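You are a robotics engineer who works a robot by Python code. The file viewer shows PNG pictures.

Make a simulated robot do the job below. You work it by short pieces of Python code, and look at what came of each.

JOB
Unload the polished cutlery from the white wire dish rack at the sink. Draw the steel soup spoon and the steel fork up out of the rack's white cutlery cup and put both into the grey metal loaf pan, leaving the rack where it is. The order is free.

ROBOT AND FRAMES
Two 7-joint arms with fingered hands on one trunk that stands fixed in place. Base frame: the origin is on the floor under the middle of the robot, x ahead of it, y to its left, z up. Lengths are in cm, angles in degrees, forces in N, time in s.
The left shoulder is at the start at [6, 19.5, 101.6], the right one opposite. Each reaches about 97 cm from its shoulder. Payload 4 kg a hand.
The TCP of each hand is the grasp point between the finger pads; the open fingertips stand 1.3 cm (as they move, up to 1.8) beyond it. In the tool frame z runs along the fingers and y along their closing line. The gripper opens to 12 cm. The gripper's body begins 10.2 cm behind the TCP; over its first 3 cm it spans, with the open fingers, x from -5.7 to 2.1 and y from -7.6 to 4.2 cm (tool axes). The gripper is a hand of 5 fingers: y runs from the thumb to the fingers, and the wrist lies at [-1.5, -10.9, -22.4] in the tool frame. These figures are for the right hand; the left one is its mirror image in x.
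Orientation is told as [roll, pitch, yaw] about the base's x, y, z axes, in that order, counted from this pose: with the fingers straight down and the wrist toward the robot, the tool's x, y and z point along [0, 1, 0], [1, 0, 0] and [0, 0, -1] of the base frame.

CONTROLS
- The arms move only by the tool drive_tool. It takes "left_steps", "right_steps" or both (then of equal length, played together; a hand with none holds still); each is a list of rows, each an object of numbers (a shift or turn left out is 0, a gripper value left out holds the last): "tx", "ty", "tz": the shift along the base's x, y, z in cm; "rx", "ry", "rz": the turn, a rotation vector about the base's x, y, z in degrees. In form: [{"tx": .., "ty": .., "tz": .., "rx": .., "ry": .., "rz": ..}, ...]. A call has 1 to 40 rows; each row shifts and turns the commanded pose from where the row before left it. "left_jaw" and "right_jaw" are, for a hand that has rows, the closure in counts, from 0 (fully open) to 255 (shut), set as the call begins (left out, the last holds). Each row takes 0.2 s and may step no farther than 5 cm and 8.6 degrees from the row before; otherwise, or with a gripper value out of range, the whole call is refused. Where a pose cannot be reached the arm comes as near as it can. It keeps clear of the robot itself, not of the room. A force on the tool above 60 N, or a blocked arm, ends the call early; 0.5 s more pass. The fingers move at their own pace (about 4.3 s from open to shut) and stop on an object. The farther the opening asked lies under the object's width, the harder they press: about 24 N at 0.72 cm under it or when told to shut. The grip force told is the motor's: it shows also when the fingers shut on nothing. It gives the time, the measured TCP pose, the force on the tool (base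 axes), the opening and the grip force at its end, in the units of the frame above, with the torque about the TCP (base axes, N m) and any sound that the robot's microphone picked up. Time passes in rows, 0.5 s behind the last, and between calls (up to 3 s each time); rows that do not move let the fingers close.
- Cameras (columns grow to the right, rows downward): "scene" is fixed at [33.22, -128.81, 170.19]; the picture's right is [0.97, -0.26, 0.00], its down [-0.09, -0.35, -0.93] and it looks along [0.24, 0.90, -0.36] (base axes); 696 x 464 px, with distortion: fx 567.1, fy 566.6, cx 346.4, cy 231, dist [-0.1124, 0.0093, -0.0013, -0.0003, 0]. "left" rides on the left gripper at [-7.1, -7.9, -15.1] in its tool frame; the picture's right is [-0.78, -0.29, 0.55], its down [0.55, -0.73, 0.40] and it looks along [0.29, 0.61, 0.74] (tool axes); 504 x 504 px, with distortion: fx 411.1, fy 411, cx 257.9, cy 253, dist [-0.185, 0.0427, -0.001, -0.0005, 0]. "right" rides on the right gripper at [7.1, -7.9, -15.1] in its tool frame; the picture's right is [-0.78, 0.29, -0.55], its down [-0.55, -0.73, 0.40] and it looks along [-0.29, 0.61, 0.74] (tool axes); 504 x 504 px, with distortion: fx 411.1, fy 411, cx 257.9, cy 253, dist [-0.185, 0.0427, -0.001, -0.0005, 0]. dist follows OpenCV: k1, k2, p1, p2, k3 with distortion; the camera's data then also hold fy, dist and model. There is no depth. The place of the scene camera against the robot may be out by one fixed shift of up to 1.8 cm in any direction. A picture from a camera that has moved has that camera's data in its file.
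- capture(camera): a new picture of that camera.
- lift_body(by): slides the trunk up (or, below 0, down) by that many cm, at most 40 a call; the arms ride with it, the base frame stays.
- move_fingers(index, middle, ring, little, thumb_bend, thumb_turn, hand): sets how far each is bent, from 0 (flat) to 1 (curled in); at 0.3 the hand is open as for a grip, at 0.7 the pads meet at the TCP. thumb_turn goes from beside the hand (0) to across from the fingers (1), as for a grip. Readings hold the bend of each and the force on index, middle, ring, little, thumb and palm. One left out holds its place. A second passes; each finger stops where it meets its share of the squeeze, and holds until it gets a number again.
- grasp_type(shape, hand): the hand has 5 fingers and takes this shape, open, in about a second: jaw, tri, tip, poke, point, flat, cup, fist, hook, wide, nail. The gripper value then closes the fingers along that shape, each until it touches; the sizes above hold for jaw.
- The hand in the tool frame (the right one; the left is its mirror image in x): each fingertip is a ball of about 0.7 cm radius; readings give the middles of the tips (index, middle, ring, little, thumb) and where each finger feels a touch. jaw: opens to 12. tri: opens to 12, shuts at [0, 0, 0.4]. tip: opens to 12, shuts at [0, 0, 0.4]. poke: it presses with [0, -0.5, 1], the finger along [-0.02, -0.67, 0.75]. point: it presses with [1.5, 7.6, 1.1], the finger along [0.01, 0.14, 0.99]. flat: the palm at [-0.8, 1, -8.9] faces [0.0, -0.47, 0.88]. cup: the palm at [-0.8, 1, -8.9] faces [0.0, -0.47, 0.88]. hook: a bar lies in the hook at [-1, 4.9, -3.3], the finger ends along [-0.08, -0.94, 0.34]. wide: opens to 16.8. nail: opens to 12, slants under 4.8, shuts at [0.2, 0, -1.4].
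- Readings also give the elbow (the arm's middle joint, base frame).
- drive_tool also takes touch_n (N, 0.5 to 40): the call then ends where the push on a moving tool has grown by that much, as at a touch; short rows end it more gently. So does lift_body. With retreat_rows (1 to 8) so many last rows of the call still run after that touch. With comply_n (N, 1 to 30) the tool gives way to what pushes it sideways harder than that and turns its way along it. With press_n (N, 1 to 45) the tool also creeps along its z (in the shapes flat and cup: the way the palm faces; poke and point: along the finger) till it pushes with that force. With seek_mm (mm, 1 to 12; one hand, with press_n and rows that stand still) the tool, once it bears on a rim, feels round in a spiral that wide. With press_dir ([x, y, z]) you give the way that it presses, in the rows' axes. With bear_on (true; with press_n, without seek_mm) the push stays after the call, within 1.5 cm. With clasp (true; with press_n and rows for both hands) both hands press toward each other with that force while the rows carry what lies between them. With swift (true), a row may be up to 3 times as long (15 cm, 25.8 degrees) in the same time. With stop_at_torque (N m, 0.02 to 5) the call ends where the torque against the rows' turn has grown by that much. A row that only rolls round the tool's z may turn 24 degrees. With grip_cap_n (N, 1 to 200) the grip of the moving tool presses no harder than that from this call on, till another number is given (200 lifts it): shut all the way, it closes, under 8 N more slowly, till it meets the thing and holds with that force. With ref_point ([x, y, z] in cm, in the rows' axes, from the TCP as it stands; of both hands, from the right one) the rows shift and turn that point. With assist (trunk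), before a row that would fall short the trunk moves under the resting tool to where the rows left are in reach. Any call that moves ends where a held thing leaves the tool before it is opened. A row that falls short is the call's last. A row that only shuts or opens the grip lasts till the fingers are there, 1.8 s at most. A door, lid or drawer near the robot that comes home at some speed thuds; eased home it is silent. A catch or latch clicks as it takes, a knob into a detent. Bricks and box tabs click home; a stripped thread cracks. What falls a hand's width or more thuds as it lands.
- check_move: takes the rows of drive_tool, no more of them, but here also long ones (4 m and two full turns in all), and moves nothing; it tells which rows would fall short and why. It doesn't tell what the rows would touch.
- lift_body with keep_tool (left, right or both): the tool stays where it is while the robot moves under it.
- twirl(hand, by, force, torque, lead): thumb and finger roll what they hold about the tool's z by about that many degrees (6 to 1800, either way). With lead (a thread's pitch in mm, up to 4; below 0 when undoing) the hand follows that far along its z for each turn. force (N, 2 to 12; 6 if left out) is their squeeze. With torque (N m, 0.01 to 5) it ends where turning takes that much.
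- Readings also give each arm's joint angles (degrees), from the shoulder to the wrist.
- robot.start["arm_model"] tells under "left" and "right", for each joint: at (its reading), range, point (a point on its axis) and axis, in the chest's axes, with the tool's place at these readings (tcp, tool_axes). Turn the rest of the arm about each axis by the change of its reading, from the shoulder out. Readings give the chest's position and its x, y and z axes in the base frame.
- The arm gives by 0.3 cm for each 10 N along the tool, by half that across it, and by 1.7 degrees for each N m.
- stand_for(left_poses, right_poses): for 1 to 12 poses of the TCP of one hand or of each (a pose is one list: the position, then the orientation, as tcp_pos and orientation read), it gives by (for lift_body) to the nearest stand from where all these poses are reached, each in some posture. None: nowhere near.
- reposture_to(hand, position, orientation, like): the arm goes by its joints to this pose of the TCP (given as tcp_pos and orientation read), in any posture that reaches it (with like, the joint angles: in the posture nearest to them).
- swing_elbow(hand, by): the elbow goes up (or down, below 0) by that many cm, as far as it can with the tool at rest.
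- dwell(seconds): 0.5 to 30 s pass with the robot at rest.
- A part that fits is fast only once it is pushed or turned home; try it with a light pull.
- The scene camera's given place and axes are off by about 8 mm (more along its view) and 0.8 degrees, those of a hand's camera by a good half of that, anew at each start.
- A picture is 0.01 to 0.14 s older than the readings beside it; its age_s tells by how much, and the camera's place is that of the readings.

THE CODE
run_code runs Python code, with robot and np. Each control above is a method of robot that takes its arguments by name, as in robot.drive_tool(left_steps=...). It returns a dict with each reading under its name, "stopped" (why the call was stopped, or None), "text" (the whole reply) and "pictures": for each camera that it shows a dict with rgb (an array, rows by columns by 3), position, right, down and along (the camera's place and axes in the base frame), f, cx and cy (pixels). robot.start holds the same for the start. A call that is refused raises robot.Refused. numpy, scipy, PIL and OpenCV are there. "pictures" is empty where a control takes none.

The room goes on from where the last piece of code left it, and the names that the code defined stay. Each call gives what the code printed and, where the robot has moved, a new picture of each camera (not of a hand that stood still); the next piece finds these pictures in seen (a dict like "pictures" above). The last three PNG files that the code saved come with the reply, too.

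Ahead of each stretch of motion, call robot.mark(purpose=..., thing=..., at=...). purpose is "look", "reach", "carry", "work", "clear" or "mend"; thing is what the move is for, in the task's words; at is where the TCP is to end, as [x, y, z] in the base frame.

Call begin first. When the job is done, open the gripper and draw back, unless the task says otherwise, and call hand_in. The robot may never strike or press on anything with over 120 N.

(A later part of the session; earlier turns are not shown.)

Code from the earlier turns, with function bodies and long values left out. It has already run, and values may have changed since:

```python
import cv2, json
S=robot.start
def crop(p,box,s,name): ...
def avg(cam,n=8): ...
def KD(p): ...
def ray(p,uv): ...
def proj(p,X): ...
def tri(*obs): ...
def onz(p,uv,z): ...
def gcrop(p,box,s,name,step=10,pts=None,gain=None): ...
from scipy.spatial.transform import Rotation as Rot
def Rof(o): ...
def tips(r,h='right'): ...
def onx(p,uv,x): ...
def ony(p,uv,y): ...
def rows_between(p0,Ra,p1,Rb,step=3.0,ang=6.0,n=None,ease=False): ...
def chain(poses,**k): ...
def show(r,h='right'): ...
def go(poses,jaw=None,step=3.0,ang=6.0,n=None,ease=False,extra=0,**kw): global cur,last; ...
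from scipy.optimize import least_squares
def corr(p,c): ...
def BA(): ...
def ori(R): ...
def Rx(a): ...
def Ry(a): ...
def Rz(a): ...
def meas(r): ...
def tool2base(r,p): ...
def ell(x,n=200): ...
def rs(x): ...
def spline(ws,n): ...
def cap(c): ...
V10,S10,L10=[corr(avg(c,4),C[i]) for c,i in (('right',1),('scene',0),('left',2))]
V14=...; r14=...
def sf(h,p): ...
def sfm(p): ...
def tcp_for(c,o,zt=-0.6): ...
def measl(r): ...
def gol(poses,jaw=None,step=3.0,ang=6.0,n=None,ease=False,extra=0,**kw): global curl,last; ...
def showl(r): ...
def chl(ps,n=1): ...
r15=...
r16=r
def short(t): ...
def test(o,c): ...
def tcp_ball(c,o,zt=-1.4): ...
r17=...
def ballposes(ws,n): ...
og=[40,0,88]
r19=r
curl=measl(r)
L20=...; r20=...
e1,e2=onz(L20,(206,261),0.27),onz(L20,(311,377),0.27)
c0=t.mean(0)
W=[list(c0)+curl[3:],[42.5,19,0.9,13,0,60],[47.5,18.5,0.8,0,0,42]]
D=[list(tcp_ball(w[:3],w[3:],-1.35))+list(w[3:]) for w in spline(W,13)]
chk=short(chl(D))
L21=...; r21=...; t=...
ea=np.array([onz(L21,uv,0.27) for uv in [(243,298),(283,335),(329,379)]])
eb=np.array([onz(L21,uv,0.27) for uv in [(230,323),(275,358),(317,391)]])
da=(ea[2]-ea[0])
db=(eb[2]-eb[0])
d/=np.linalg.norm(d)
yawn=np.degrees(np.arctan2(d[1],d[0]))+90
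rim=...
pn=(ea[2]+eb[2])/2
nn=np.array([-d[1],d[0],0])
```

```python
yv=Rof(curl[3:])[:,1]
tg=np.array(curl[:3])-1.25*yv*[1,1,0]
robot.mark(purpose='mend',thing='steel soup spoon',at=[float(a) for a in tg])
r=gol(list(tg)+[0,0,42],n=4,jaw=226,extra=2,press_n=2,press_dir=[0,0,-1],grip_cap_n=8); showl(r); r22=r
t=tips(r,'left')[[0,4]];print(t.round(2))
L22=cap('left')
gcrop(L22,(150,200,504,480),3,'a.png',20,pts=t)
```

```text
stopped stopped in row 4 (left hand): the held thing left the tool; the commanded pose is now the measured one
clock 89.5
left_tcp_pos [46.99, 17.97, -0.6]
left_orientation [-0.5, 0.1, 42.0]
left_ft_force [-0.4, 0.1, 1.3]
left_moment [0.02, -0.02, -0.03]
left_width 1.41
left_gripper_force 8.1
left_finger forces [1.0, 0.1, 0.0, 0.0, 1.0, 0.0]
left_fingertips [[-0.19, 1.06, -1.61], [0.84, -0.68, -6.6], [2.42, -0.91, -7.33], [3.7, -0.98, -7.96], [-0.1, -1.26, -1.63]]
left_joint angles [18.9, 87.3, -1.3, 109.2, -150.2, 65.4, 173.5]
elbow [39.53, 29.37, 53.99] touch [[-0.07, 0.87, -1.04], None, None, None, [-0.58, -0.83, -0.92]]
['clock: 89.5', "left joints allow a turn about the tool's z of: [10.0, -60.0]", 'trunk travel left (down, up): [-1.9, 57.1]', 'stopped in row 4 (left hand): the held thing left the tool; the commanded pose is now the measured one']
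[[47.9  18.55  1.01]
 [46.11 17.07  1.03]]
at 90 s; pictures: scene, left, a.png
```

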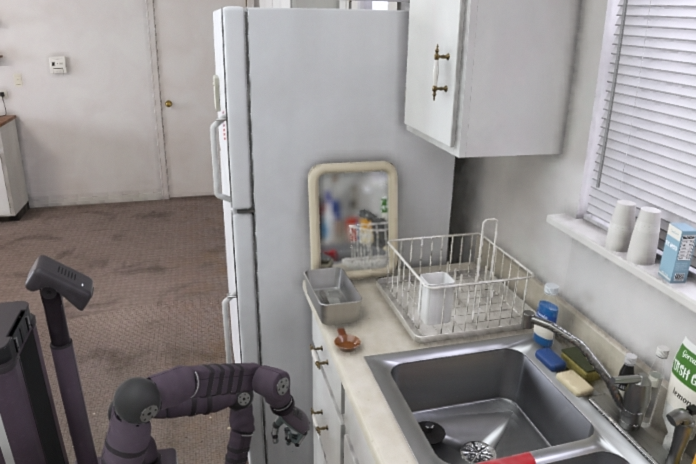

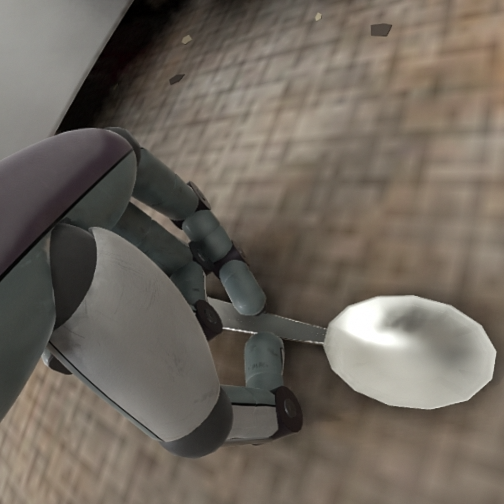

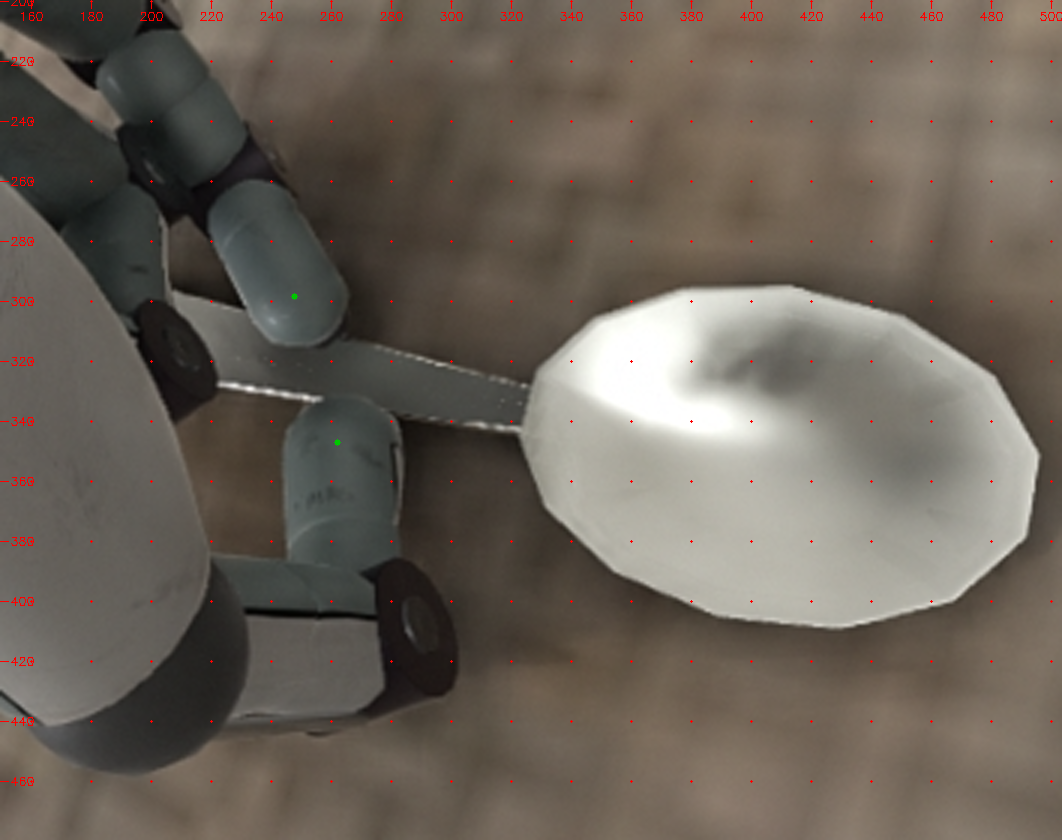

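```python
ea=np.array([onz(L22,uv,0.27) for uv in [(208,296.5),(268,313),(326,328)]]);eb=np.array([onz(L22,uv,0.27) for uv in [(222,328),(283,338),(322,343)]])
print(ea,eb)
btip=onz(L22,(495,366),1.1);pn=(ea[2]+eb[2])/2
da=(ea[2]-ea[0]);db=(eb[2]-eb[0]);d=da/np.linalg.norm(da)+db/np.linalg.norm(db);d/=np.linalg.norm(d);nn=np.array([-d[1],d[0],0])
yawn=np.degrees(np.arctan2(d[1],d[0]))+90;print(d,yawn,pn,btip,(btip-pn)@d,(btip-pn)@nn)
print('tips',np.c_[(t-pn)@d,(t-pn)@nn].round(2))
tc=np.array([np.array(r22['left_tcp_pos'])+Rof(r22['left_orientation'])@r22['left_touch'][i] for i in (0,4)]);print(np.c_[(tc-pn)@d,(tc-pn)@nn,tc[:,2]].round(2))
G=pn-0.85*d
for yaw in (yawn,yawn+5,yawn+10,38):
    p=[G[0],G[1],-0.7,0,0,yaw]
    print(yaw,short(chl([p,[G[0],G[1],4,0,0,yaw]],n=4)))
```

```text
[[47.73 21.53  0.27]
 [47.6  17.85  0.27]
 [47.52 15.02  0.27]] [[46.47 20.02  0.27]
 [46.74 16.75  0.27]
 [46.93 15.    0.27]]
[ 0.02956139 -0.99956297  0.        ] 1.693989697901955 [47.225 15.01   0.27 ] [47.31  8.81  1.1 ] 6.199803111089244 -0.09831776913719903
tips [[-3.52  0.78]
 [-2.09 -1.05]]
[[-3.48  0.56  0.44]
 [-1.99 -0.41  0.33]]
1.693989697901955 3:he shoulder):0.3
6.693989697901955 3:he shoulder):0.1
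11.693989697901955 3:he shoulder):0.1
38 OK
at 90 s; pictures: scene
```

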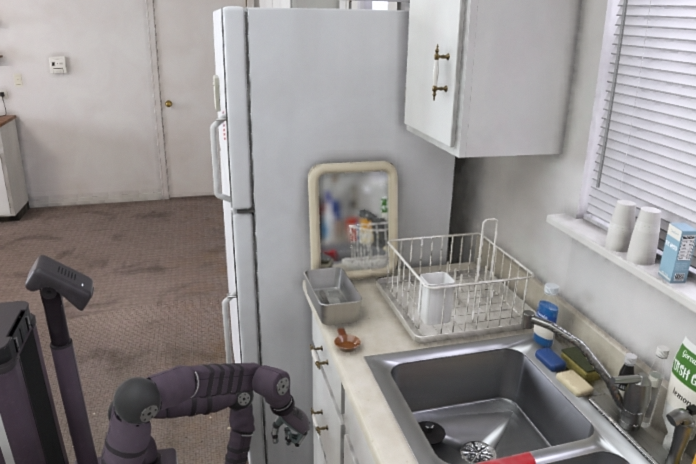

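```python
AM=S['arm_model']
def fk(h,q,chest=(0.1,0,59.5)):
    m=AM[h];R=np.eye(3);T=np.zeros(3);P=[]
    for p,a,q0,qi in zip(m['point'],m['axis'],m['at'],q):
        p=np.array(p);a=np.array(a)/np.linalg.norm(a);P.append(R@p+T)
        Ri=cv2.Rodrigues(a*np.radians(qi-q0))[0];T=R@(p-Ri@p)+T;R=R@Ri
    return R@np.array(m['tcp'])+T+chest,R@np.array(m['tool_axes']).T,np.array(P)+chest
q22=np.array(r22['left_joint angles'])
p,R,PP=fk('left',q22);print(p.round(2),np.round(ori(R),1),PP[3].round(1),r22['left_elbow'])
def ik(h,pose,q0,ey=None,chest=(0.1,0,59.5)):
    Rt=Rof(pose[3:])
    def f(q):
        p,R,PP=fk(h,q,chest)
        return np.r_[p-pose[:3],Rot.from_matrix(R@Rt.T).as_rotvec()*30,(q-q0)*1e-3,[] if ey is None else PP[3][1]-ey]
    s=least_squares(f,q0);return s.x,fk(h,s.x,chest)[2]
for yaw in (42,35,28,20,10,2):
    print(yaw,[(ey,ik('left',np.array([46.6,15.8,-.7,0,0,yaw]),q22,ey)[0][[4,6]].round(0).tolist()) for ey in (22,26,29,32)])
for p in [[45.6,17.3,-.7,0,0,42],[45,17,-.7,0,0,42],[44,17,-.7,0,0,42],[43,17,-.7,0,0,42],[43,17,-.7,4,3,48],[45.3,15.3,-.7,0,0,38],[46,15.6,-.7,0,0,34]]:
    print(p,short(chl([p],n=4)))
```

```text
[47.11 17.95 -0.57] [-0.5 -0.1 42. ] [39.4 29.6 53.7] [39.53, 29.37, 53.99]
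42 [(22, [-144.0, 184.0]), (26, [-146.0, 177.0]), (29, [-148.0, 171.0]), (32, [-151.0, 165.0])]
35 [(22, [-151.0, 183.0]), (26, [-152.0, 176.0]), (29, [-154.0, 170.0]), (32, [-156.0, 164.0])]
28 [(22, [-158.0, 183.0]), (26, [-159.0, 175.0]), (29, [-160.0, 169.0]), (32, [-162.0, 162.0])]
20 [(22, [-166.0, 183.0]), (26, [-166.0, 174.0]), (29, [-167.0, 168.0]), (32, [-168.0, 161.0])]
10 [(22, [-176.0, 183.0]), (26, [-176.0, 174.0]), (29, [-176.0, 167.0]), (32, [-177.0, 160.0])]
2 [(22, [-184.0, 183.0]), (26, [-184.0, 174.0]), (29, [-184.0, 167.0]), (32, [-184.0, 160.0])]
[45.6, 17.3, -0.7, 0, 0, 42] OK
[45, 17, -0.7, 0, 0, 42] OK
[44, 17, -0.7, 0, 0, 42] 4:robot's body:0.8
[43, 17, -0.7, 0, 0, 42] 3:robot's body:0.9
[43, 17, -0.7, 4, 3, 48] 4:robot's body:1.0
[45.3, 15.3, -0.7, 0, 0, 38] 4:robot's body:0.6
[46, 15.6, -0.7, 0, 0, 34] OK
at 90 s; pictures: scene
```

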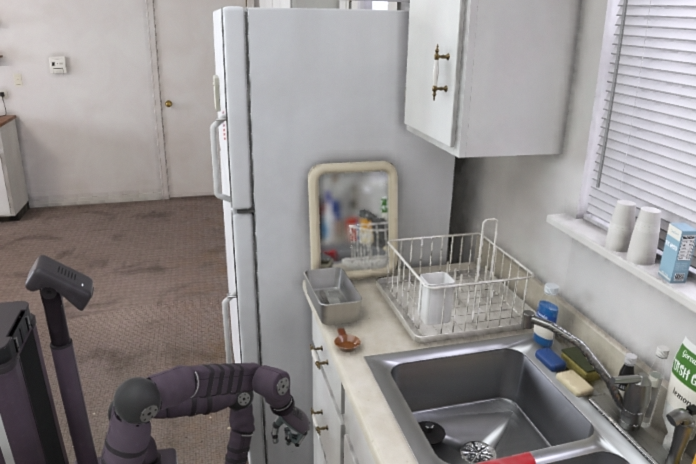

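```python
robot.mark(purpose='mend',thing='steel soup spoon',at=[46.35,15.85,-0.7])
r=gol(curl,n=1,jaw=204,extra=3,press_n=2.5,press_dir=[0,0,-1]); showl(r)
z=curl[2]
P=spline([curl,[45.25,17.6,z,0,0,38],[46.35,15.85,z,0,0,26]],10).tolist()
chk=short(chl(P));print(chk)
if chk=='OK' and tips(r,'left')[[0,4],2].max()<0.9:
    r=gol(P,n=1,press_n=2,press_dir=[0,0,-1]); showl(r)
r23=r
t=tips(r,'left')[[0,4]];print(t.round(2))
L23=cap('left')
gcrop(L23,(150,200,504,480),3,'a.png',20,pts=t)
```

```text
stopped None
clock 91.1
left_tcp_pos [47.04, 18.02, -0.54]
left_orientation [-0.4, -0.1, 42.0]
left_ft_force [0.2, 0.2, 1.7]
left_moment [0.01, -0.02, -0.01]
left_width 2.56
left_gripper_force 0.0
left_finger forces [1.8, 0.1, 0.0, 0.0, 0.0, 0.0]
left_fingertips [[0.03, 2.2, -1.23], [0.83, -0.79, -5.54], [2.42, -1.05, -6.59], [3.73, -1.05, -7.31], [-0.13, -1.99, -1.4]]
left_joint angles [18.9, 87.2, -1.3, 109.3, -150.1, 65.4, 173.4]
elbow [39.65, 29.69, 53.54] touch [[-0.43, 1.68, -0.48], None, None, None, None]
['clock: 91.1', "left joints allow a turn about the tool's z of: [10.0, -60.0]", 'trunk travel left (down, up): [-1.9, 57.1]']
OK
stopped None
clock 93.6
left_tcp_pos [46.34, 15.78, -0.71]
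left_orientation [0.2, 0.3, 25.9]
left_ft_force [-0.5, 0.4, 3.2]
left_moment [-0.02, -0.06, 0.01]
left_width 2.4
left_gripper_force 0.1
left_finger forces [2.7, 0.1, 0.1, 0.0, 0.2, 0.0]
left_fingertips [[-0.15, 1.92, -1.46], [0.83, -0.79, -5.54], [2.42, -1.05, -6.59], [3.73, -1.05, -7.31], [-0.13, -1.99, -1.4]]
left_joint angles [17.4, 87.3, -4.7, 109.9, -161.6, 62.7, 168.6]
elbow [39.78, 29.04, 53.93] touch [[-0.43, 1.55, -0.67], None, None, None, [0.1, -1.72, -0.64]]
['clock: 93.6', "left joints allow a turn about the tool's z of: [0.0, -70.0]", 'trunk travel left (down, up): [-1.9, 57.1]']
[[48.14 16.48  0.74]
 [44.62 14.79  0.7 ]]
at 94 s; pictures: scene, left, a.png
```

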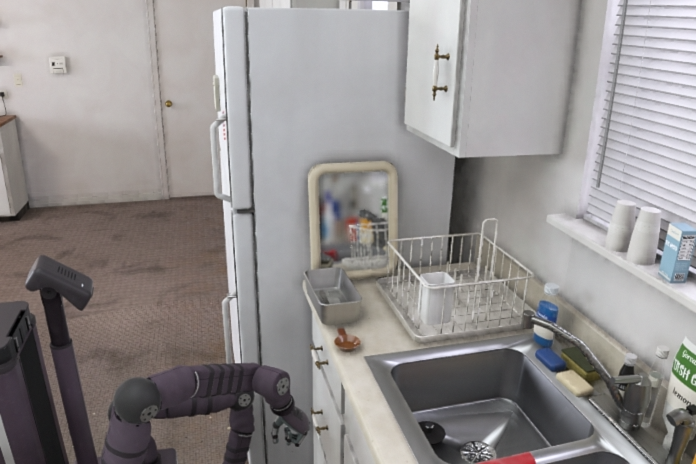

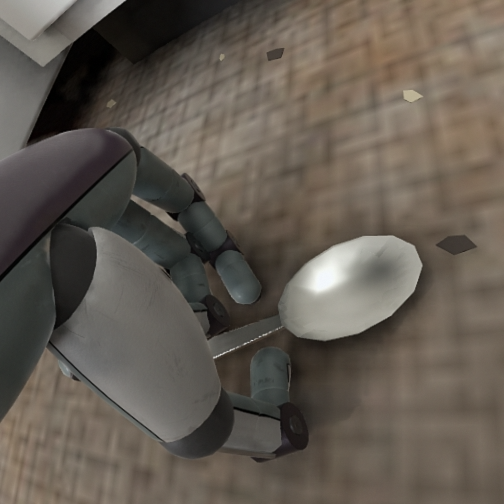

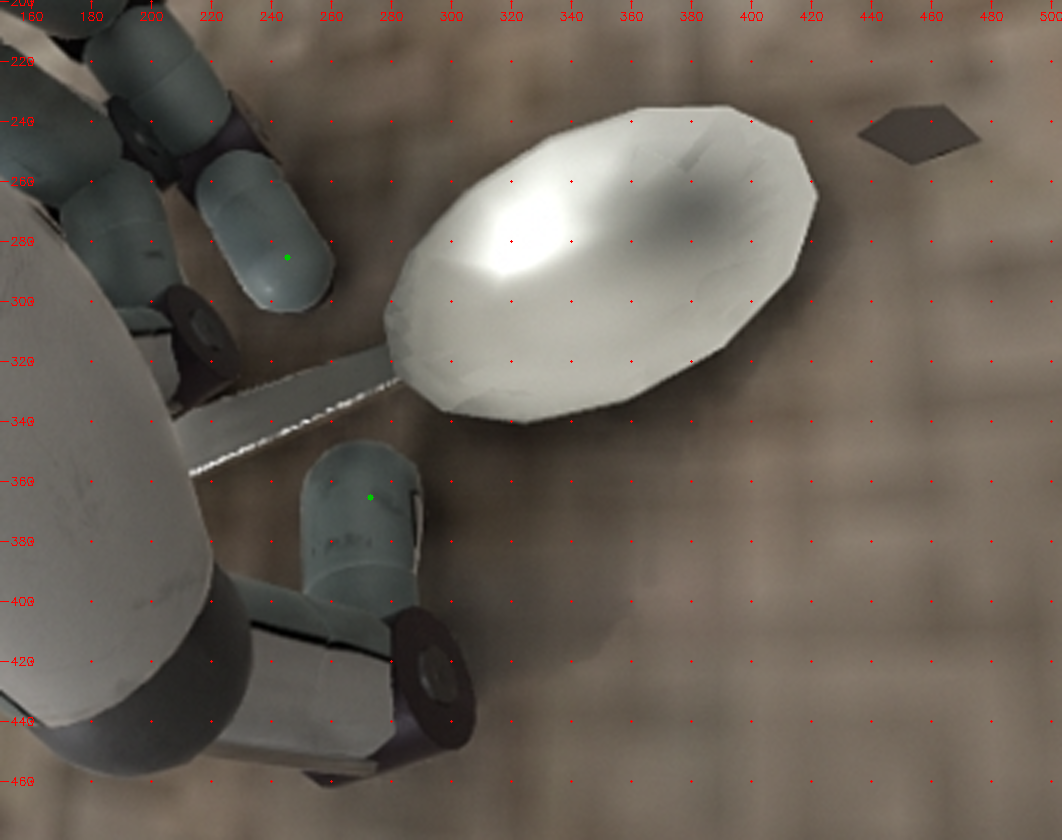

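```python
e1,e2=onz(L23,(210,348),0.27),onz(L23,(281,320.5),0.27);d=(e2-e1)/np.linalg.norm(e2-e1);nn=np.array([-d[1],d[0],0])
print(np.degrees(np.arctan2(d[1],d[0]))+90,np.c_[(t-e2)@d,(t-e2)@nn].round(2))
r=gol(curl,n=1,jaw=255,extra=6,grip_cap_n=5,press_n=3,press_dir=[0,0,-1]); showl(r); r24=r
t=tips(r,'left')[[0,4]];print(t.round(2))
L24=cap('left')
gcrop(L24,(150,200,504,480),3,'a.png',20,pts=t)
```

```text
15.175393643871999 [[-1.18  1.99]
 [-0.47 -1.85]]
stopped None
clock 96.1
left_tcp_pos [46.35, 15.79, -0.7]
left_orientation [0.1, 0.3, 26.1]
left_ft_force [0.0, 1.2, 2.0]
left_moment [-0.04, -0.01, -0.02]
left_width 0.44
left_gripper_force 5.4
left_finger forces [4.8, 0.0, 0.1, 0.0, 4.9, 0.1]
left_fingertips [[-0.34, 0.7, -1.47], [0.75, -0.6, -6.82], [2.43, -0.71, -7.7], [3.66, -0.77, -8.19], [-0.28, -1.05, -1.49]]
left_joint angles [17.4, 87.2, -4.7, 109.9, -161.7, 62.7, 168.6]
elbow [39.71, 28.89, 54.25] touch [[0.09, 0.21, -0.77], None, None, None, [0.06, -0.59, -0.79]]
['clock: 96.1', "left joints allow a turn about the tool's z of: [0.0, -70.0]", 'trunk travel left (down, up): [-1.9, 57.1]']
[[47.14 15.79  0.77]
 [45.54 15.08  0.79]]
at 96 s; pictures: scene, left, a.png
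```

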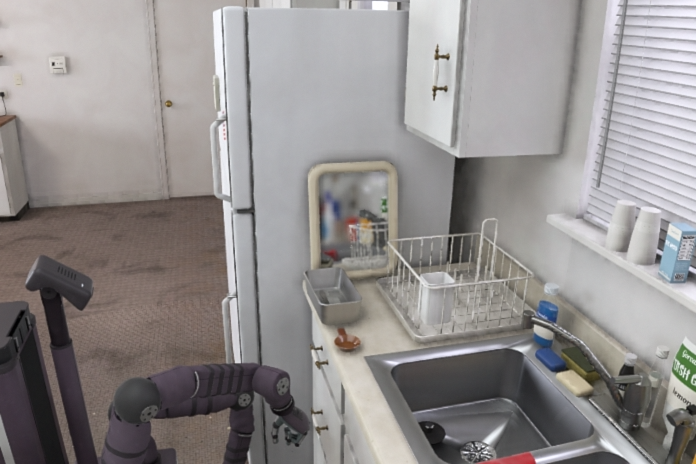

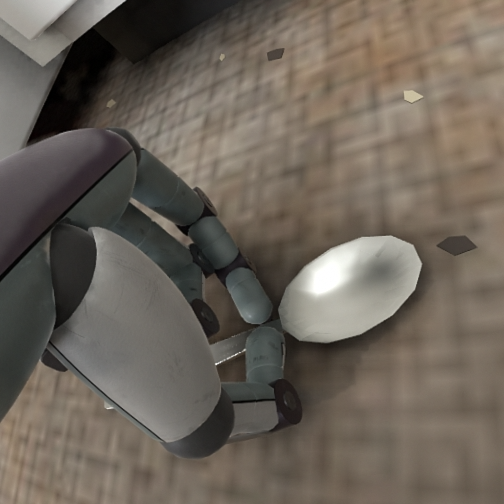

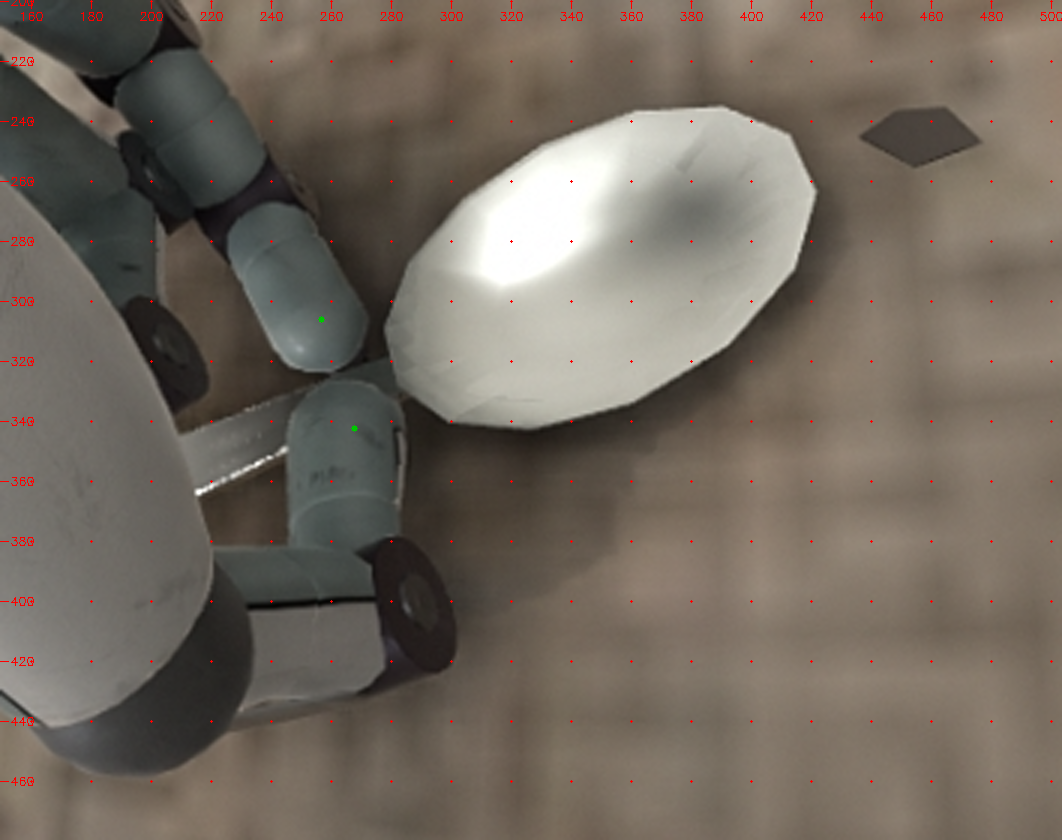

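```python
robot.mark(purpose='carry',thing='steel soup spoon',at=[68.5,12.7,92.5])
curl=measl(r24)
r=gol([curl[0],curl[1],curl[2]+4]+curl[3:],n=5); showl(r); r25=r
La=cap('left')
r=robot.dwell(seconds=2); showl(r); r26=r
Lb=cap('left')
gcrop(La,(150,200,504,480),3,'a.png',20)
gcrop(Lb,(150,200,504,480),3,'b.png',20)
```

```text
stopped stopped in row 5 (left hand): the arm was blocked (forearm on something outside); the commanded pose is now the measured one
clock 98.2
left_tcp_pos [46.1, 14.81, 1.12]
left_orientation [0.1, 0.6, 24.9]
left_ft_force [0.6, -0.1, 0.4]
left_moment [0.03, -0.03, -0.02]
left_width 0.0
left_gripper_force 5.1
left_finger forces [0.0, 0.0, 0.0, 0.0, 0.1, 0.0]
left_fingertips [[-0.3, 0.34, -1.35], [0.78, -0.72, -6.59], [2.38, -0.88, -7.43], [3.75, -0.93, -8.11], [-0.11, -0.83, -1.44]]
left_joint angles [17.1, 85.2, -3.1, 113.0, -161.0, 63.6, 166.9]
elbow [39.79, 29.51, 55.43] touch None
['clock: 98.2', "left joints allow a turn about the tool's z of: [0.0, -70.0]", 'the left forearm leant on something, up to 58 N', 'trunk travel left (down, up): [-1.9, 57.1]', 'hardest press of base, trunk or arm so far: 55 N', 'stops so far: 1', 'stopped in row 5 (left hand): the arm was blocked (forearm on something outside); the commanded pose is now the measured one']
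stopped None
clock 100.2
left_tcp_pos [46.08, 14.86, 1.17]
left_orientation [0.2, 0.7, 25.0]
left_ft_force [1.2, 0.2, -0.6]
left_moment [0.02, 0.01, -0.03]
left_width 0.0
left_gripper_force 3.0
left_finger forces [0.0, 0.0, 0.0, 0.0, 0.1, 0.1]
left_fingertips [[-0.35, 0.49, -1.31], [0.76, -0.75, -6.38], [2.32, -0.88, -7.29], [3.74, -0.86, -7.9], [-0.22, -0.7, -1.53]]
left_joint angles [17.2, 85.0, -3.1, 113.1, -161.1, 63.7, 167.0]
elbow [39.78, 29.36, 55.34] touch None
['clock: 100.2', 'trunk travel left (down, up): [-1.9, 57.1]', 'hardest press of base, trunk or arm so far: 55 N', 'stops so far: 1']
at 100 s; hardest press of base, trunk or arm so far: 55 N; pictures: scene, left, a.png, b.png
```

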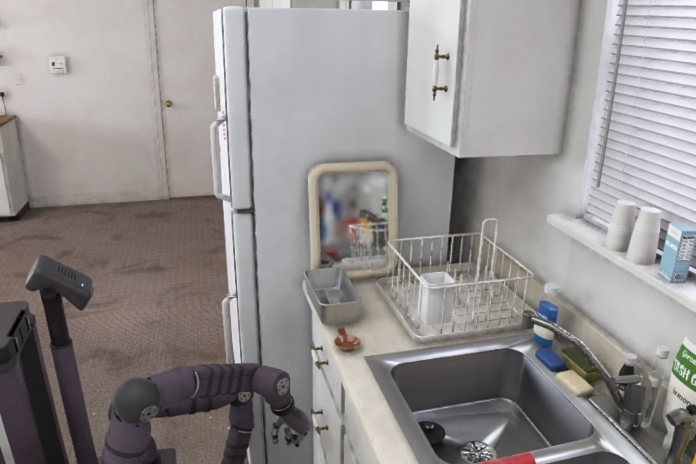

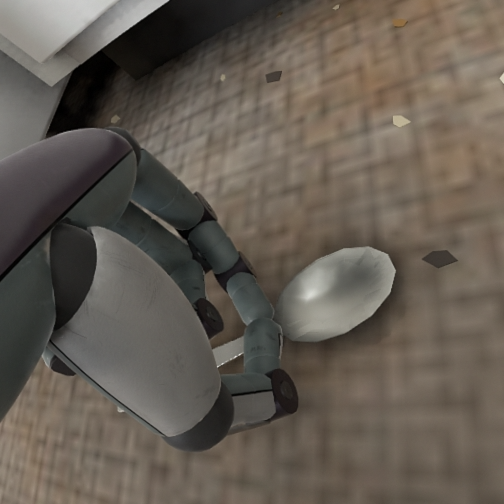

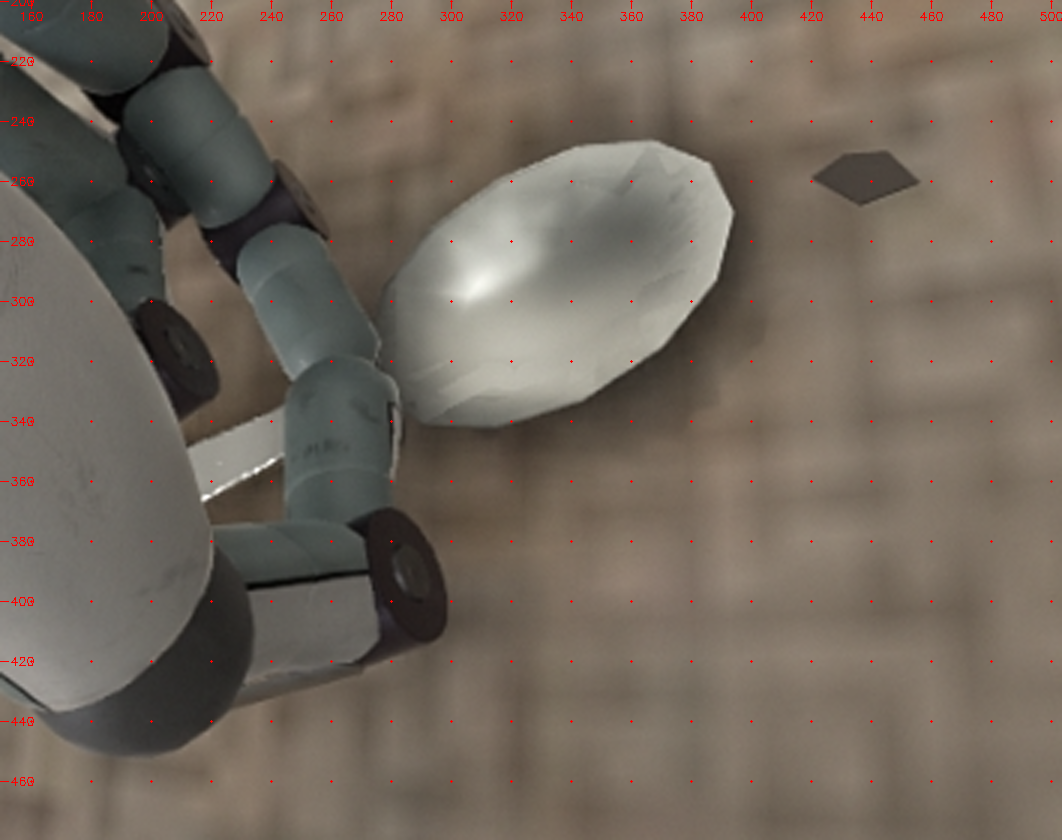

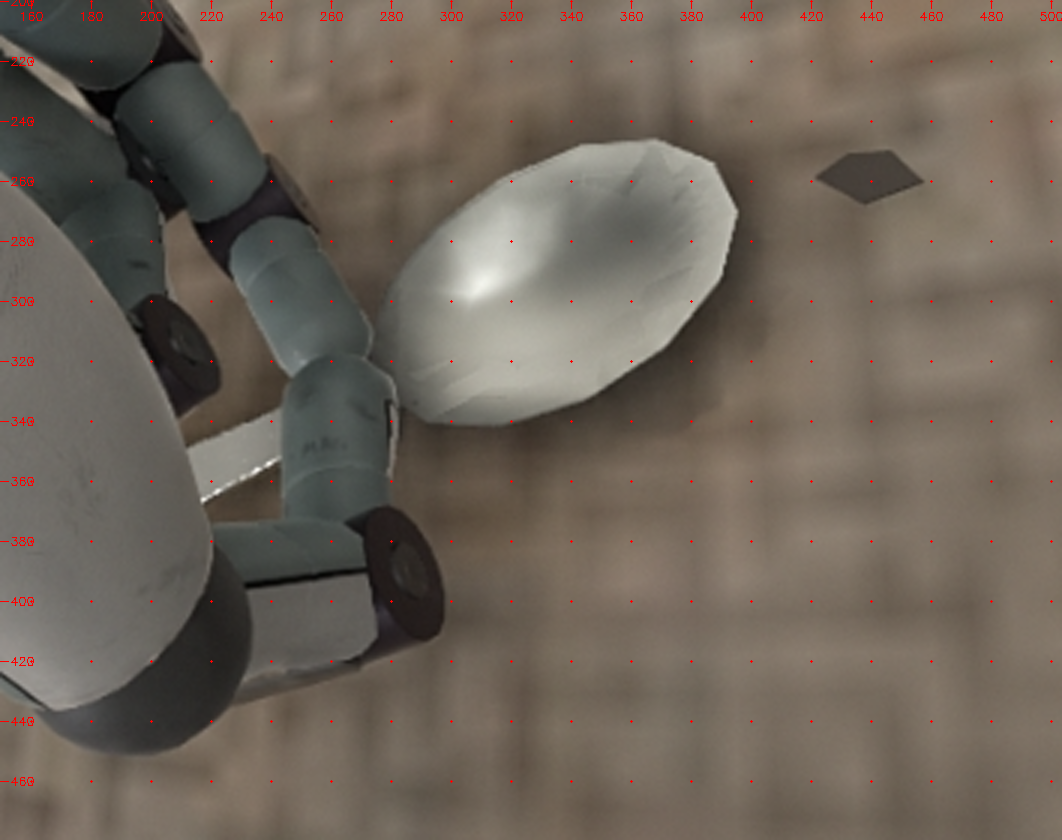

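```python
print('before',onz(L24,(418,250),1.1),onz(L24,(212,354),.27),'crumb',onz(L24,(455,244),0))
print('now',onz(Lb,(391,261),1.1),onz(Lb,(214,357),.27),'crumb',onz(Lb,(440,258),0))
# fridge corner
print('fridge',tri((V14,(22,298)),(L10,(468,473))),tri((V14,(38,282)),(L10,(461,452))))
q26=np.array(r26['left_joint angles'])
for pose in [[46.1,14.8,1.2,0,0,25],[47,10,1.5,0,0,30],[47,5,3,0,0,32],[47,0,5,0,0,35],[46,10,4,15,0,50],[45,10,12,25,0,60],[47,5,15,0,0,35],[47,5,25,0,0,35],[47,5,35,0,0,35]]:
    print(pose,[(ey,ik('left',np.array(pose,float),q26,ey)[0][[4,5,6]].round(0).tolist()) for ey in (14,20,26)])
qr=np.array(r26['right_joint angles']);print(qr)
for ey in (-22,-14,-6):
    q=qr.copy();print('right elbow y',ey)
    for z in (58,50,40,30,20,10,-0.7):
        w=min(1,(58-z)/30)
        q,PP=ik('right',np.array([50-3.6*w,15.3*w,z,10*(1-w),20*(1-w),17*w]),q,-21.6+(ey+21.6)*w)
        print(z,q.round(0),PP[3].round(0))
```

```text
before [48.3   8.96  1.1 ] [45.28 18.34  0.27] crumb [48.81  7.81  0.  ]
now [48.62  9.5   1.1 ] [45.39 18.93  0.27] crumb [48.86  7.7   0.  ]
fridge (array([42.55, 37.67,  9.47]), [0.24, 0.24]) (array([48.62, 37.1 ,  5.96]), [0.02, 0.02])
[46.1, 14.8, 1.2, 0, 0, 25] [(14, [-160.0, 51.0, 197.0]), (20, [-159.0, 56.0, 185.0]), (26, [-160.0, 62.0, 174.0])]
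[47, 10, 1.5, 0, 0, 30] [(14, [-146.0, 53.0, 188.0]), (20, [-147.0, 61.0, 177.0]), (26, [-151.0, 68.0, 166.0])]
[47, 5, 3, 0, 0, 32] [(14, [-137.0, 59.0, 179.0]), (20, [-140.0, 68.0, 170.0]), (26, [-146.0, 77.0, 159.0])]
[47, 0, 5, 0, 0, 35] [(14, [-129.0, 66.0, 173.0]), (20, [-135.0, 77.0, 164.0]), (26, [-146.0, 88.0, 151.0])]
[46, 10, 4, 15, 0, 50] [(14, [-104.0, 62.0, 162.0]), (20, [-112.0, 74.0, 158.0]), (26, [-122.0, 88.0, 152.0])]
[45, 10, 12, 25, 0, 60] [(14, [-81.0, 71.0, 149.0]), (20, [-91.0, 84.0, 150.0]), (26, [-103.0, 99.0, 148.0])]
[47, 5, 15, 0, 0, 35] [(14, [-127.0, 57.0, 178.0]), (20, [-129.0, 67.0, 170.0]), (26, [-133.0, 78.0, 162.0])]
[47, 5, 25, 0, 0, 35] [(14, [-116.0, 50.0, 172.0]), (20, [-117.0, 62.0, 166.0]), (26, [-120.0, 74.0, 159.0])]
[47, 5, 35, 0, 0, 35] [(14, [-98.0, 42.0, 157.0]), (20, [-101.0, 55.0, 154.0]), (26, [-104.0, 68.0, 152.0])]
[-47.3  17.3 -14.9 110.3 -20.6  46.1  48.4]
right elbow y -22
58 [-45.  18. -13. 110. -21.  46.  49.] [ 17. -22.  93.]
50 [-31.  23.   6. 122. -48.  33.  72.] [ 20. -22.  92.]
40 [ -13.   38.   23.  130. -100.   36.  111.] [ 29. -22.  86.]
30 [   1.   66.   37.  126. -130.   62.  118.] [ 39. -22.  71.]
20 [   8.   86.   35.  118. -147.   69.  114.] [ 41. -22.  58.]
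10 [  14.  101.   32.  106. -159.   68.  111.] [ 39. -22.  48.]
-0.7 [  24.  120.   33.   87. -173.   62.  102.] [ 33. -22.  37.]
right elbow y -14
58 [-45.  18. -13. 110. -21.  46.  49.] [ 17. -22.  93.]
50 [-42.  23.  -6. 121. -41.  31.  66.] [ 19. -20.  92.]
40 [-32.  35.   2. 130. -98.  25. 114.] [ 26. -17.  89.]
30 [ -21.   55.   13.  126. -130.   42.  134.] [ 34. -15.  80.]
20 [ -12.   73.   16.  119. -143.   53.  136.] [ 40. -14.  69.]
10 [  -6.   88.   14.  107. -153.   55.  135.] [ 41. -14.  59.]
-0.7 [  -1.  105.   13.   90. -161.   53.  133.] [ 39. -14.  48.]
right elbow y -6
58 [-45.  18. -13. 110. -21.  46.  49.] [ 17. -22.  93.]
50 [-51.  25. -16. 120. -33.  29.  60.] [ 18. -17.  93.]
40 [-50.  36. -18. 130. -97.  14. 118.] [ 22. -12.  90.]
30 [ -43.   52.  -12.  125. -140.   26.  155.] [28. -7. 84.]
20 [ -32.   68.   -4.  118. -147.   38.  157.] [35. -6. 75.]
10 [ -24.   84.   -1.  107. -153.   44.  156.] [38. -6. 65.]
-0.7 [ -19.  100.   -2.   90. -158.   44.  155.] [38. -6. 54.]
at 100 s; hardest press of base, trunk or arm so far: 55 N; pictures: none, as the robot has not moved
```

```python
def jac(h,q,chest):
    p,R,PP=fk(h,q,chest);J=np.zeros((6,7))
    for i in range(7):
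        q2=q.copy();q2[i]+=0.01;p2,R2,_=fk(h,q2,chest)
        J[:,i]=np.r_[p2-p,cv2.Rodrigues(R2@R.T)[0].ravel()*30]/0.01
    return p,R,J
def sim(h,q,poses,chest=(0.1,0,59.5),w=np.ones(7)):
    q=np.array(q,float);out=[]
    for ps in poses:
        Rt=Rof(ps[3:])
        for it in range(4):
            p,R,J=jac(h,q,chest);e=np.r_[np.array(ps[:3])-p,cv2.Rodrigues(Rt@R.T)[0].ravel()*30]
            Jw=J*w;q=q+w*(Jw.T@np.linalg.solve(Jw@Jw.T+1e-5*np.eye(6),e))
        out.append((q.copy(),fk(h,q,chest)[2][3]))
    return out
def lin(a,b,n=12): return np.linspace(a,b,n+1)[1:]
for a,b in [(r14,r15),(r16,r17),(r17,r19),(r19,r20),(r20,r21),(r22,r23)]:
    o=sim('left',a['left_joint angles'],lin(measl(a),measl(b),20),chest=np.array(a['chest position']))[-1]
    print(o[0].round(0),o[1].round(1),'| real',np.round(b['left_joint angles']),b['left_elbow'])
o=sim('left',r24['left_joint angles'],lin(measl(r24),np.array(measl(r24))+[0,0,4,0,0,0]))[-1];print('lift',o[0].round(0),o[1].round(1))
o=sim('left',q26,lin(measl(r26),[47.65,12.2,3.5,0,0,22]))[-1];print('to bowl',o[0].round(0),o[1].round(1))
```

```text
[  1.  17.  28. 145. -76.  69. 126.] [ 19.3  29.4 140.9] | real [  3.  17.  30. 145. -76.  70. 126.] [19.49, 29.54, 141.12]
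[  8.  88.  10. 108. -77.  73. 160.] [41.1 22.6 55.5] | real [  7.  89.   9. 107. -76.  71. 159.] [41.15, 21.74, 55.52]
[  9.  96.   8.  99. -73.  72. 156.] [40.3 21.9 51.2] | real [  9.  95.   8. 100. -73.  71. 156.] [40.42, 21.99, 51.27]
[  5.  91.   2. 103. -90.  64. 163.] [41.  20.7 54.8] | real [  4.  91.   1. 104. -89.  63. 164.] [41.18, 19.86, 55.25]
[   5.   87.  -13.  108. -146.   56.  186.] [41.1 22.3 56.7] | real [  18.   87.   -2.  108. -150.   64.  174.] [39.64, 28.7, 54.07]
[  17.   88.   -5.  109. -161.   62.  169.] [39.7 28.5 54.1] | real [  17.   87.   -5.  110. -162.   63.  169.] [39.78, 29.04, 53.93]
lift [  16.   81.   -4.  117. -160.   64.  168.] [39.8 29.6 57.5]
to bowl [  14.   83.   -1.  115. -159.   63.  164.] [40.3 27.7 57.2]
at 100 s; hardest press of base, trunk or arm so far: 55 N; pictures: none, as the robot has not moved
```

```python
btip=np.array([48.58,9.55,1.1]);d=np.array([48.6-45.39,9.5-18.93,0]);d/=np.linalg.norm(d)
bc=btip-2.95*d;print(bc)
robot.mark(purpose='mend',thing='steel soup spoon',at=[float(bc[0]),float(bc[1]),1.2])
r=robot.swing_elbow(hand='left',by=1.3); showl(r); curl=measl(r)
if not r['stopped'] and r['left_elbow'][1]<29:
    r=gol([bc[0],bc[1],3.6,0,0,22],n=4); showl(r)
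    if not r['stopped']:
        r=robot.grasp_type(shape='tri',hand='left'); showl(r)
r27=r
L27=cap('left')
gcrop(L27,(150,180,504,480),3,'a.png',20,pts=[bc,btip])
```

```text
[47.62937826 12.34263644  1.1       ]
stopped None
clock 100.9
left_tcp_pos [46.07, 14.85, 1.09]
left_orientation [0.1, 0.8, 25.0]
left_ft_force [-0.2, -0.1, -0.6]
left_moment [0.02, 0.01, -0.02]
left_width 0.0
left_gripper_force 3.0
left_finger forces [0.1, 0.0, 0.0, 0.0, 0.0, 0.0]
left_fingertips [[-0.35, 0.49, -1.31], [0.76, -0.75, -6.38], [2.32, -0.88, -7.29], [3.74, -0.86, -7.9], [-0.22, -0.7, -1.53]]
left_joint angles [12.5, 84.8, -6.8, 113.1, -160.5, 61.4, 172.0]
elbow [40.18, 26.75, 56.08] touch None
['clock: 100.9', 'trunk travel left (down, up): [-1.9, 57.1]', 'hardest press of base, trunk or arm so far: 55 N', 'stops so far: 1']
stopped None
clock 102.2
left_tcp_pos [47.7, 12.36, 3.64]
left_orientation [0.0, -0.1, 22.0]
left_ft_force [0.3, 0.5, -0.4]
left_moment [0.03, 0.0, 0.0]
left_width 0.0
left_gripper_force 2.8
left_finger forces [0.0, 0.0, 0.1, 0.1, 0.1, 0.1]
left_fingertips [[-0.35, 0.49, -1.31], [0.76, -0.75, -6.38], [2.32, -0.88, -7.29], [3.74, -0.86, -7.9], [-0.22, -0.7, -1.53]]
left_joint angles [15.0, 82.6, -0.4, 115.0, -159.2, 63.9, 163.4]
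elbow [39.93, 28.34, 56.99] touch None
['clock: 102.2', "left joints allow a turn about the tool's z of: [0.0, -70.0]", 'trunk travel left (down, up): [-1.9, 57.1]', 'hardest press of base, trunk or arm so far: 55 N', 'stops so far: 1']
stopped None
clock 103.1
left_tcp_pos [47.7, 12.34, 3.63]
left_orientation [0.0, 0.0, 21.8]
left_ft_force [-0.2, -0.5, 0.7]
left_moment [0.01, -0.02, -0.03]
left_width 10.92
left_gripper_force 0.0
left_finger forces [0.1, 0.0, 0.0, 0.1, 0.1, 0.1]
left_fingertips [[-0.83, 6.54, 0.57], [0.99, 6.0, 0.47], [2.39, -0.93, -6.55], [3.68, -1.07, -7.37], [-0.07, -6.41, 0.27]]
left_joint angles [14.9, 82.6, -0.4, 115.0, -159.3, 63.8, 163.4]
elbow [40.1, 28.26, 57.37] touch None
['clock: 103.1', 'trunk travel left (down, up): [-1.9, 57.1]', 'hardest press of base, trunk or arm so far: 55 N', 'stops so far: 1']
at 103 s; hardest press of base, trunk or arm so far: 55 N; pictures: scene, left, a.png
```

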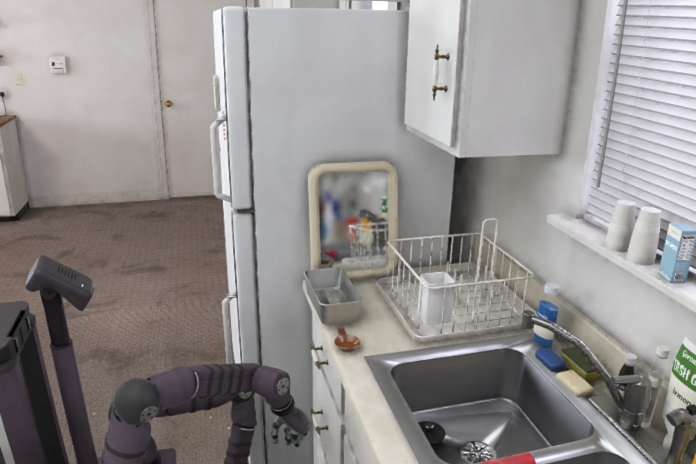

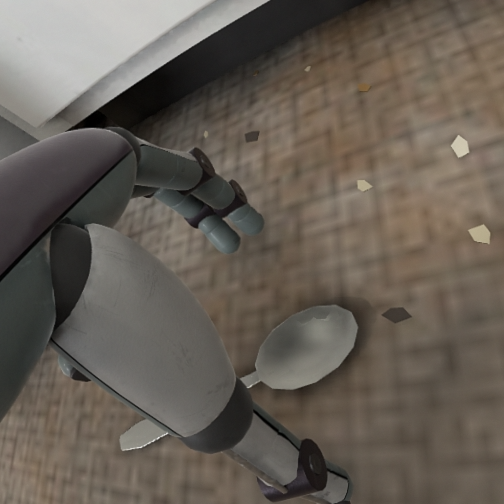

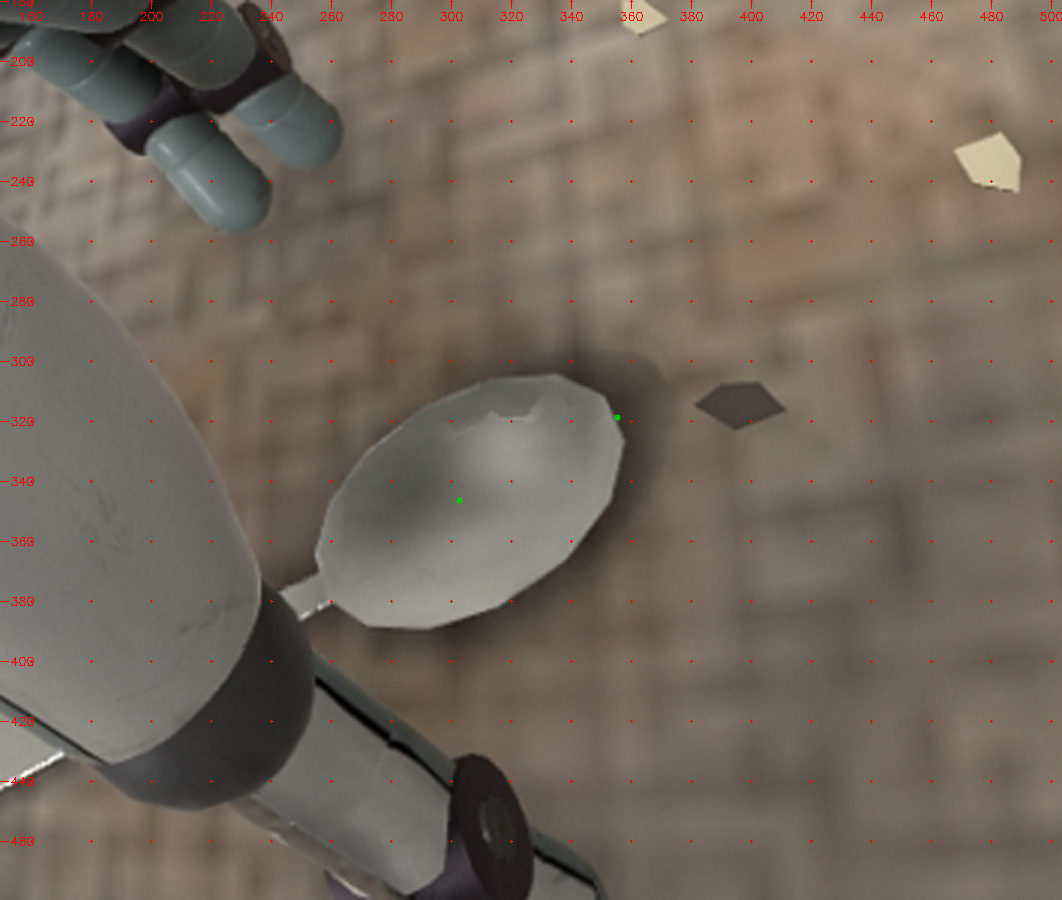

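```python
curl=measl(r27)
rows=[dict(tx=-0.02,ty=0.0,tz=-0.3)]*4+[dict(tx=0.0)]*9
r=robot.drive_tool(left_steps=rows,left_jaw=138,press_n=1.5,press_dir=[0,0,-1],grip_cap_n=7); showl(r); r28=r; curl=measl(r)
t=tips(r,'left')[[0,1,4]];nn=np.array([-d[1],d[0],0]);print(np.c_[(t-bc)@d,(t-bc)@nn,t[:,2]].round(2))
L28=cap('left')
gcrop(L28,(130,180,420,480),3,'a.png',20,pts=np.vstack([bc,btip,t]))
```

```text
stopped None
clock 108.2
left_tcp_pos [47.58, 12.4, 2.1]
left_orientation [0.0, 0.0, 21.8]
left_ft_force [-0.1, 0.0, 0.5]
left_moment [0.01, 0.0, 0.01]
left_width 5.51
left_gripper_force 0.0
left_finger forces [0.0, 0.0, 0.0, 0.0, 0.0, 0.1]
left_fingertips [[-0.86, 3.52, 0.49], [0.91, 3.35, 0.38], [2.39, -0.93, -6.55], [3.73, -1.13, -7.27], [-0.03, -3.48, 0.42]]
left_joint angles [15.5, 85.0, -0.9, 112.4, -160.0, 63.5, 163.6]
elbow [40.28, 28.47, 55.62] touch None
['clock: 108.2', "left joints allow a turn about the tool's z of: [0.0, -70.0]", 'trunk travel left (down, up): [-1.9, 57.1]', 'hardest press of base, trunk or arm so far: 55 N', 'stops so far: 1']
[[ 0.6   3.53  1.61]
 [-1.15  3.27  1.72]
 [ 0.14 -3.5   1.68]]
at 108 s; hardest press of base, trunk or arm so far: 55 N; pictures: scene, left, a.png
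```

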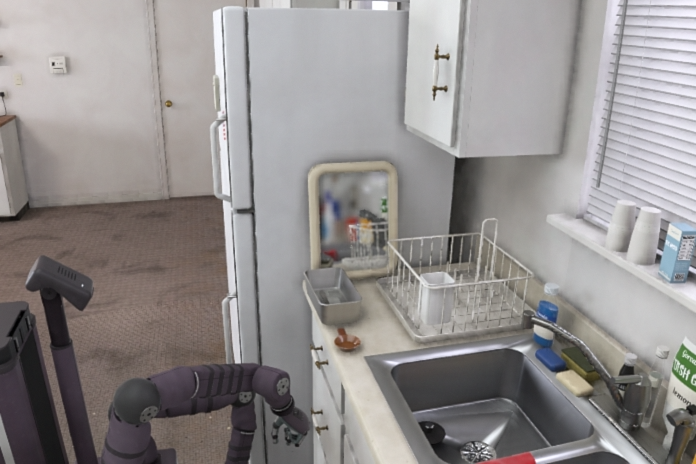

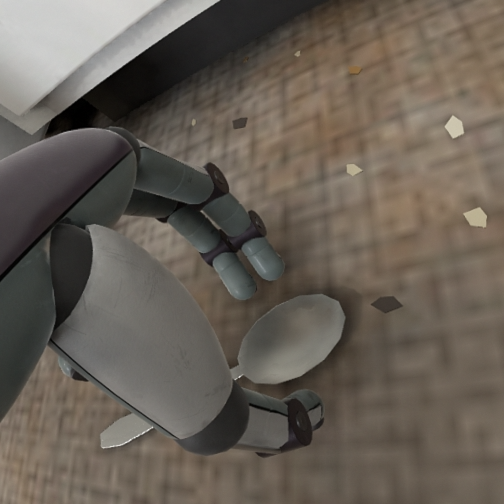

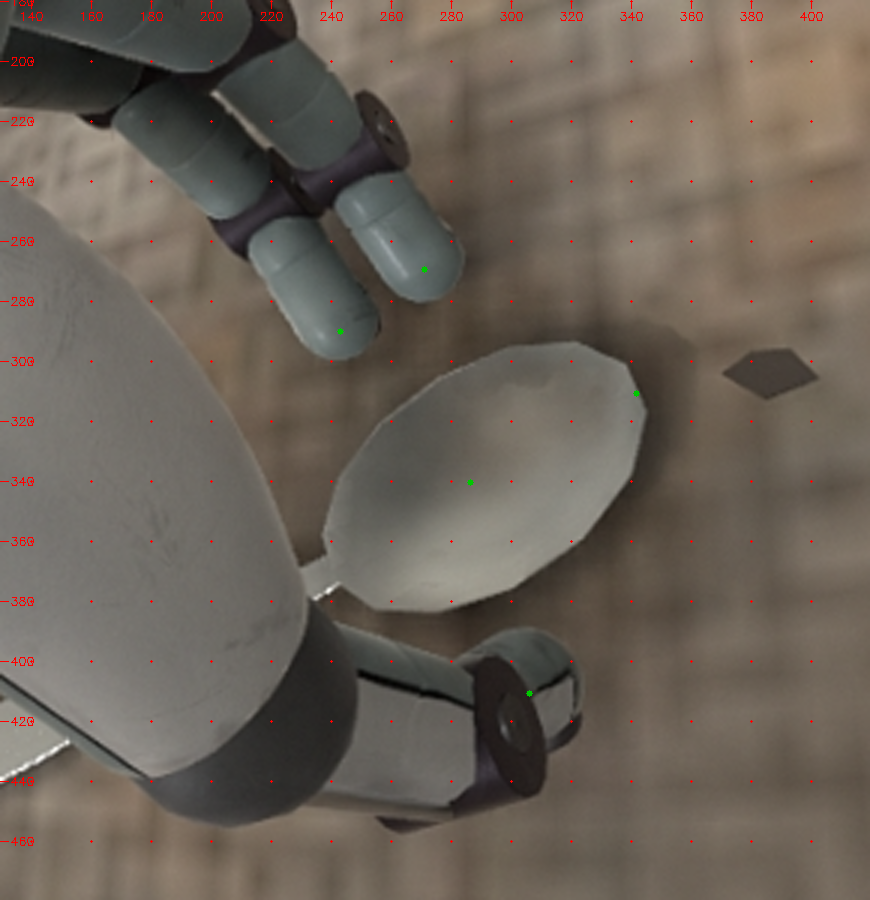

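```python
r=robot.drive_tool(left_steps=[dict(tz=-0.15)]*3+[dict(tx=0.0)]*2,press_n=1.5,press_dir=[0,0,-1]); showl(r)
if not r['stopped'] and r['left_tcp_pos'][2]<1.35:
    r=robot.drive_tool(left_steps=[dict(tx=0.0)]*8,left_jaw=255,grip_cap_n=7,press_n=1,press_dir=[0,0,-1]); showl(r)
r29=r; curl=measl(r)
t=tips(r,'left')[[0,1,4]];print(np.c_[(t-bc)@d,(t-bc)@nn,t[:,2]].round(2))
L29=cap('left')
gcrop(L29,(130,180,420,480),3,'a.png',20,pts=np.vstack([bc,btip,t]))
```

```text
stopped None
clock 109.3
left_tcp_pos [47.55, 12.45, 1.42]
left_orientation [0.0, 0.0, 21.8]
left_ft_force [-0.2, 0.0, -1.2]
left_moment [-0.01, -0.04, 0.02]
left_width 5.51
left_gripper_force 0.1
left_finger forces [0.1, 0.1, 0.0, 0.1, 0.0, 0.0]
left_fingertips [[-0.86, 3.52, 0.49], [0.91, 3.35, 0.38], [2.39, -0.93, -6.55], [3.73, -1.13, -7.27], [-0.03, -3.48, 0.42]]
left_joint angles [15.7, 86.0, -1.1, 111.3, -160.3, 63.4, 163.6]
elbow [40.16, 28.15, 55.05] touch None
['clock: 109.3', "left joints allow a turn about the tool's z of: [0.0, -70.0]", 'trunk travel left (down, up): [-1.9, 57.1]', 'hardest press of base, trunk or arm so far: 55 N', 'stops so far: 1']
[[ 0.55  3.52  0.93]
 [-1.21  3.26  1.04]
 [ 0.08 -3.51  1.  ]]
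at 109 s; hardest press of base, trunk or arm so far: 55 N; pictures: scene, left, a.png
```

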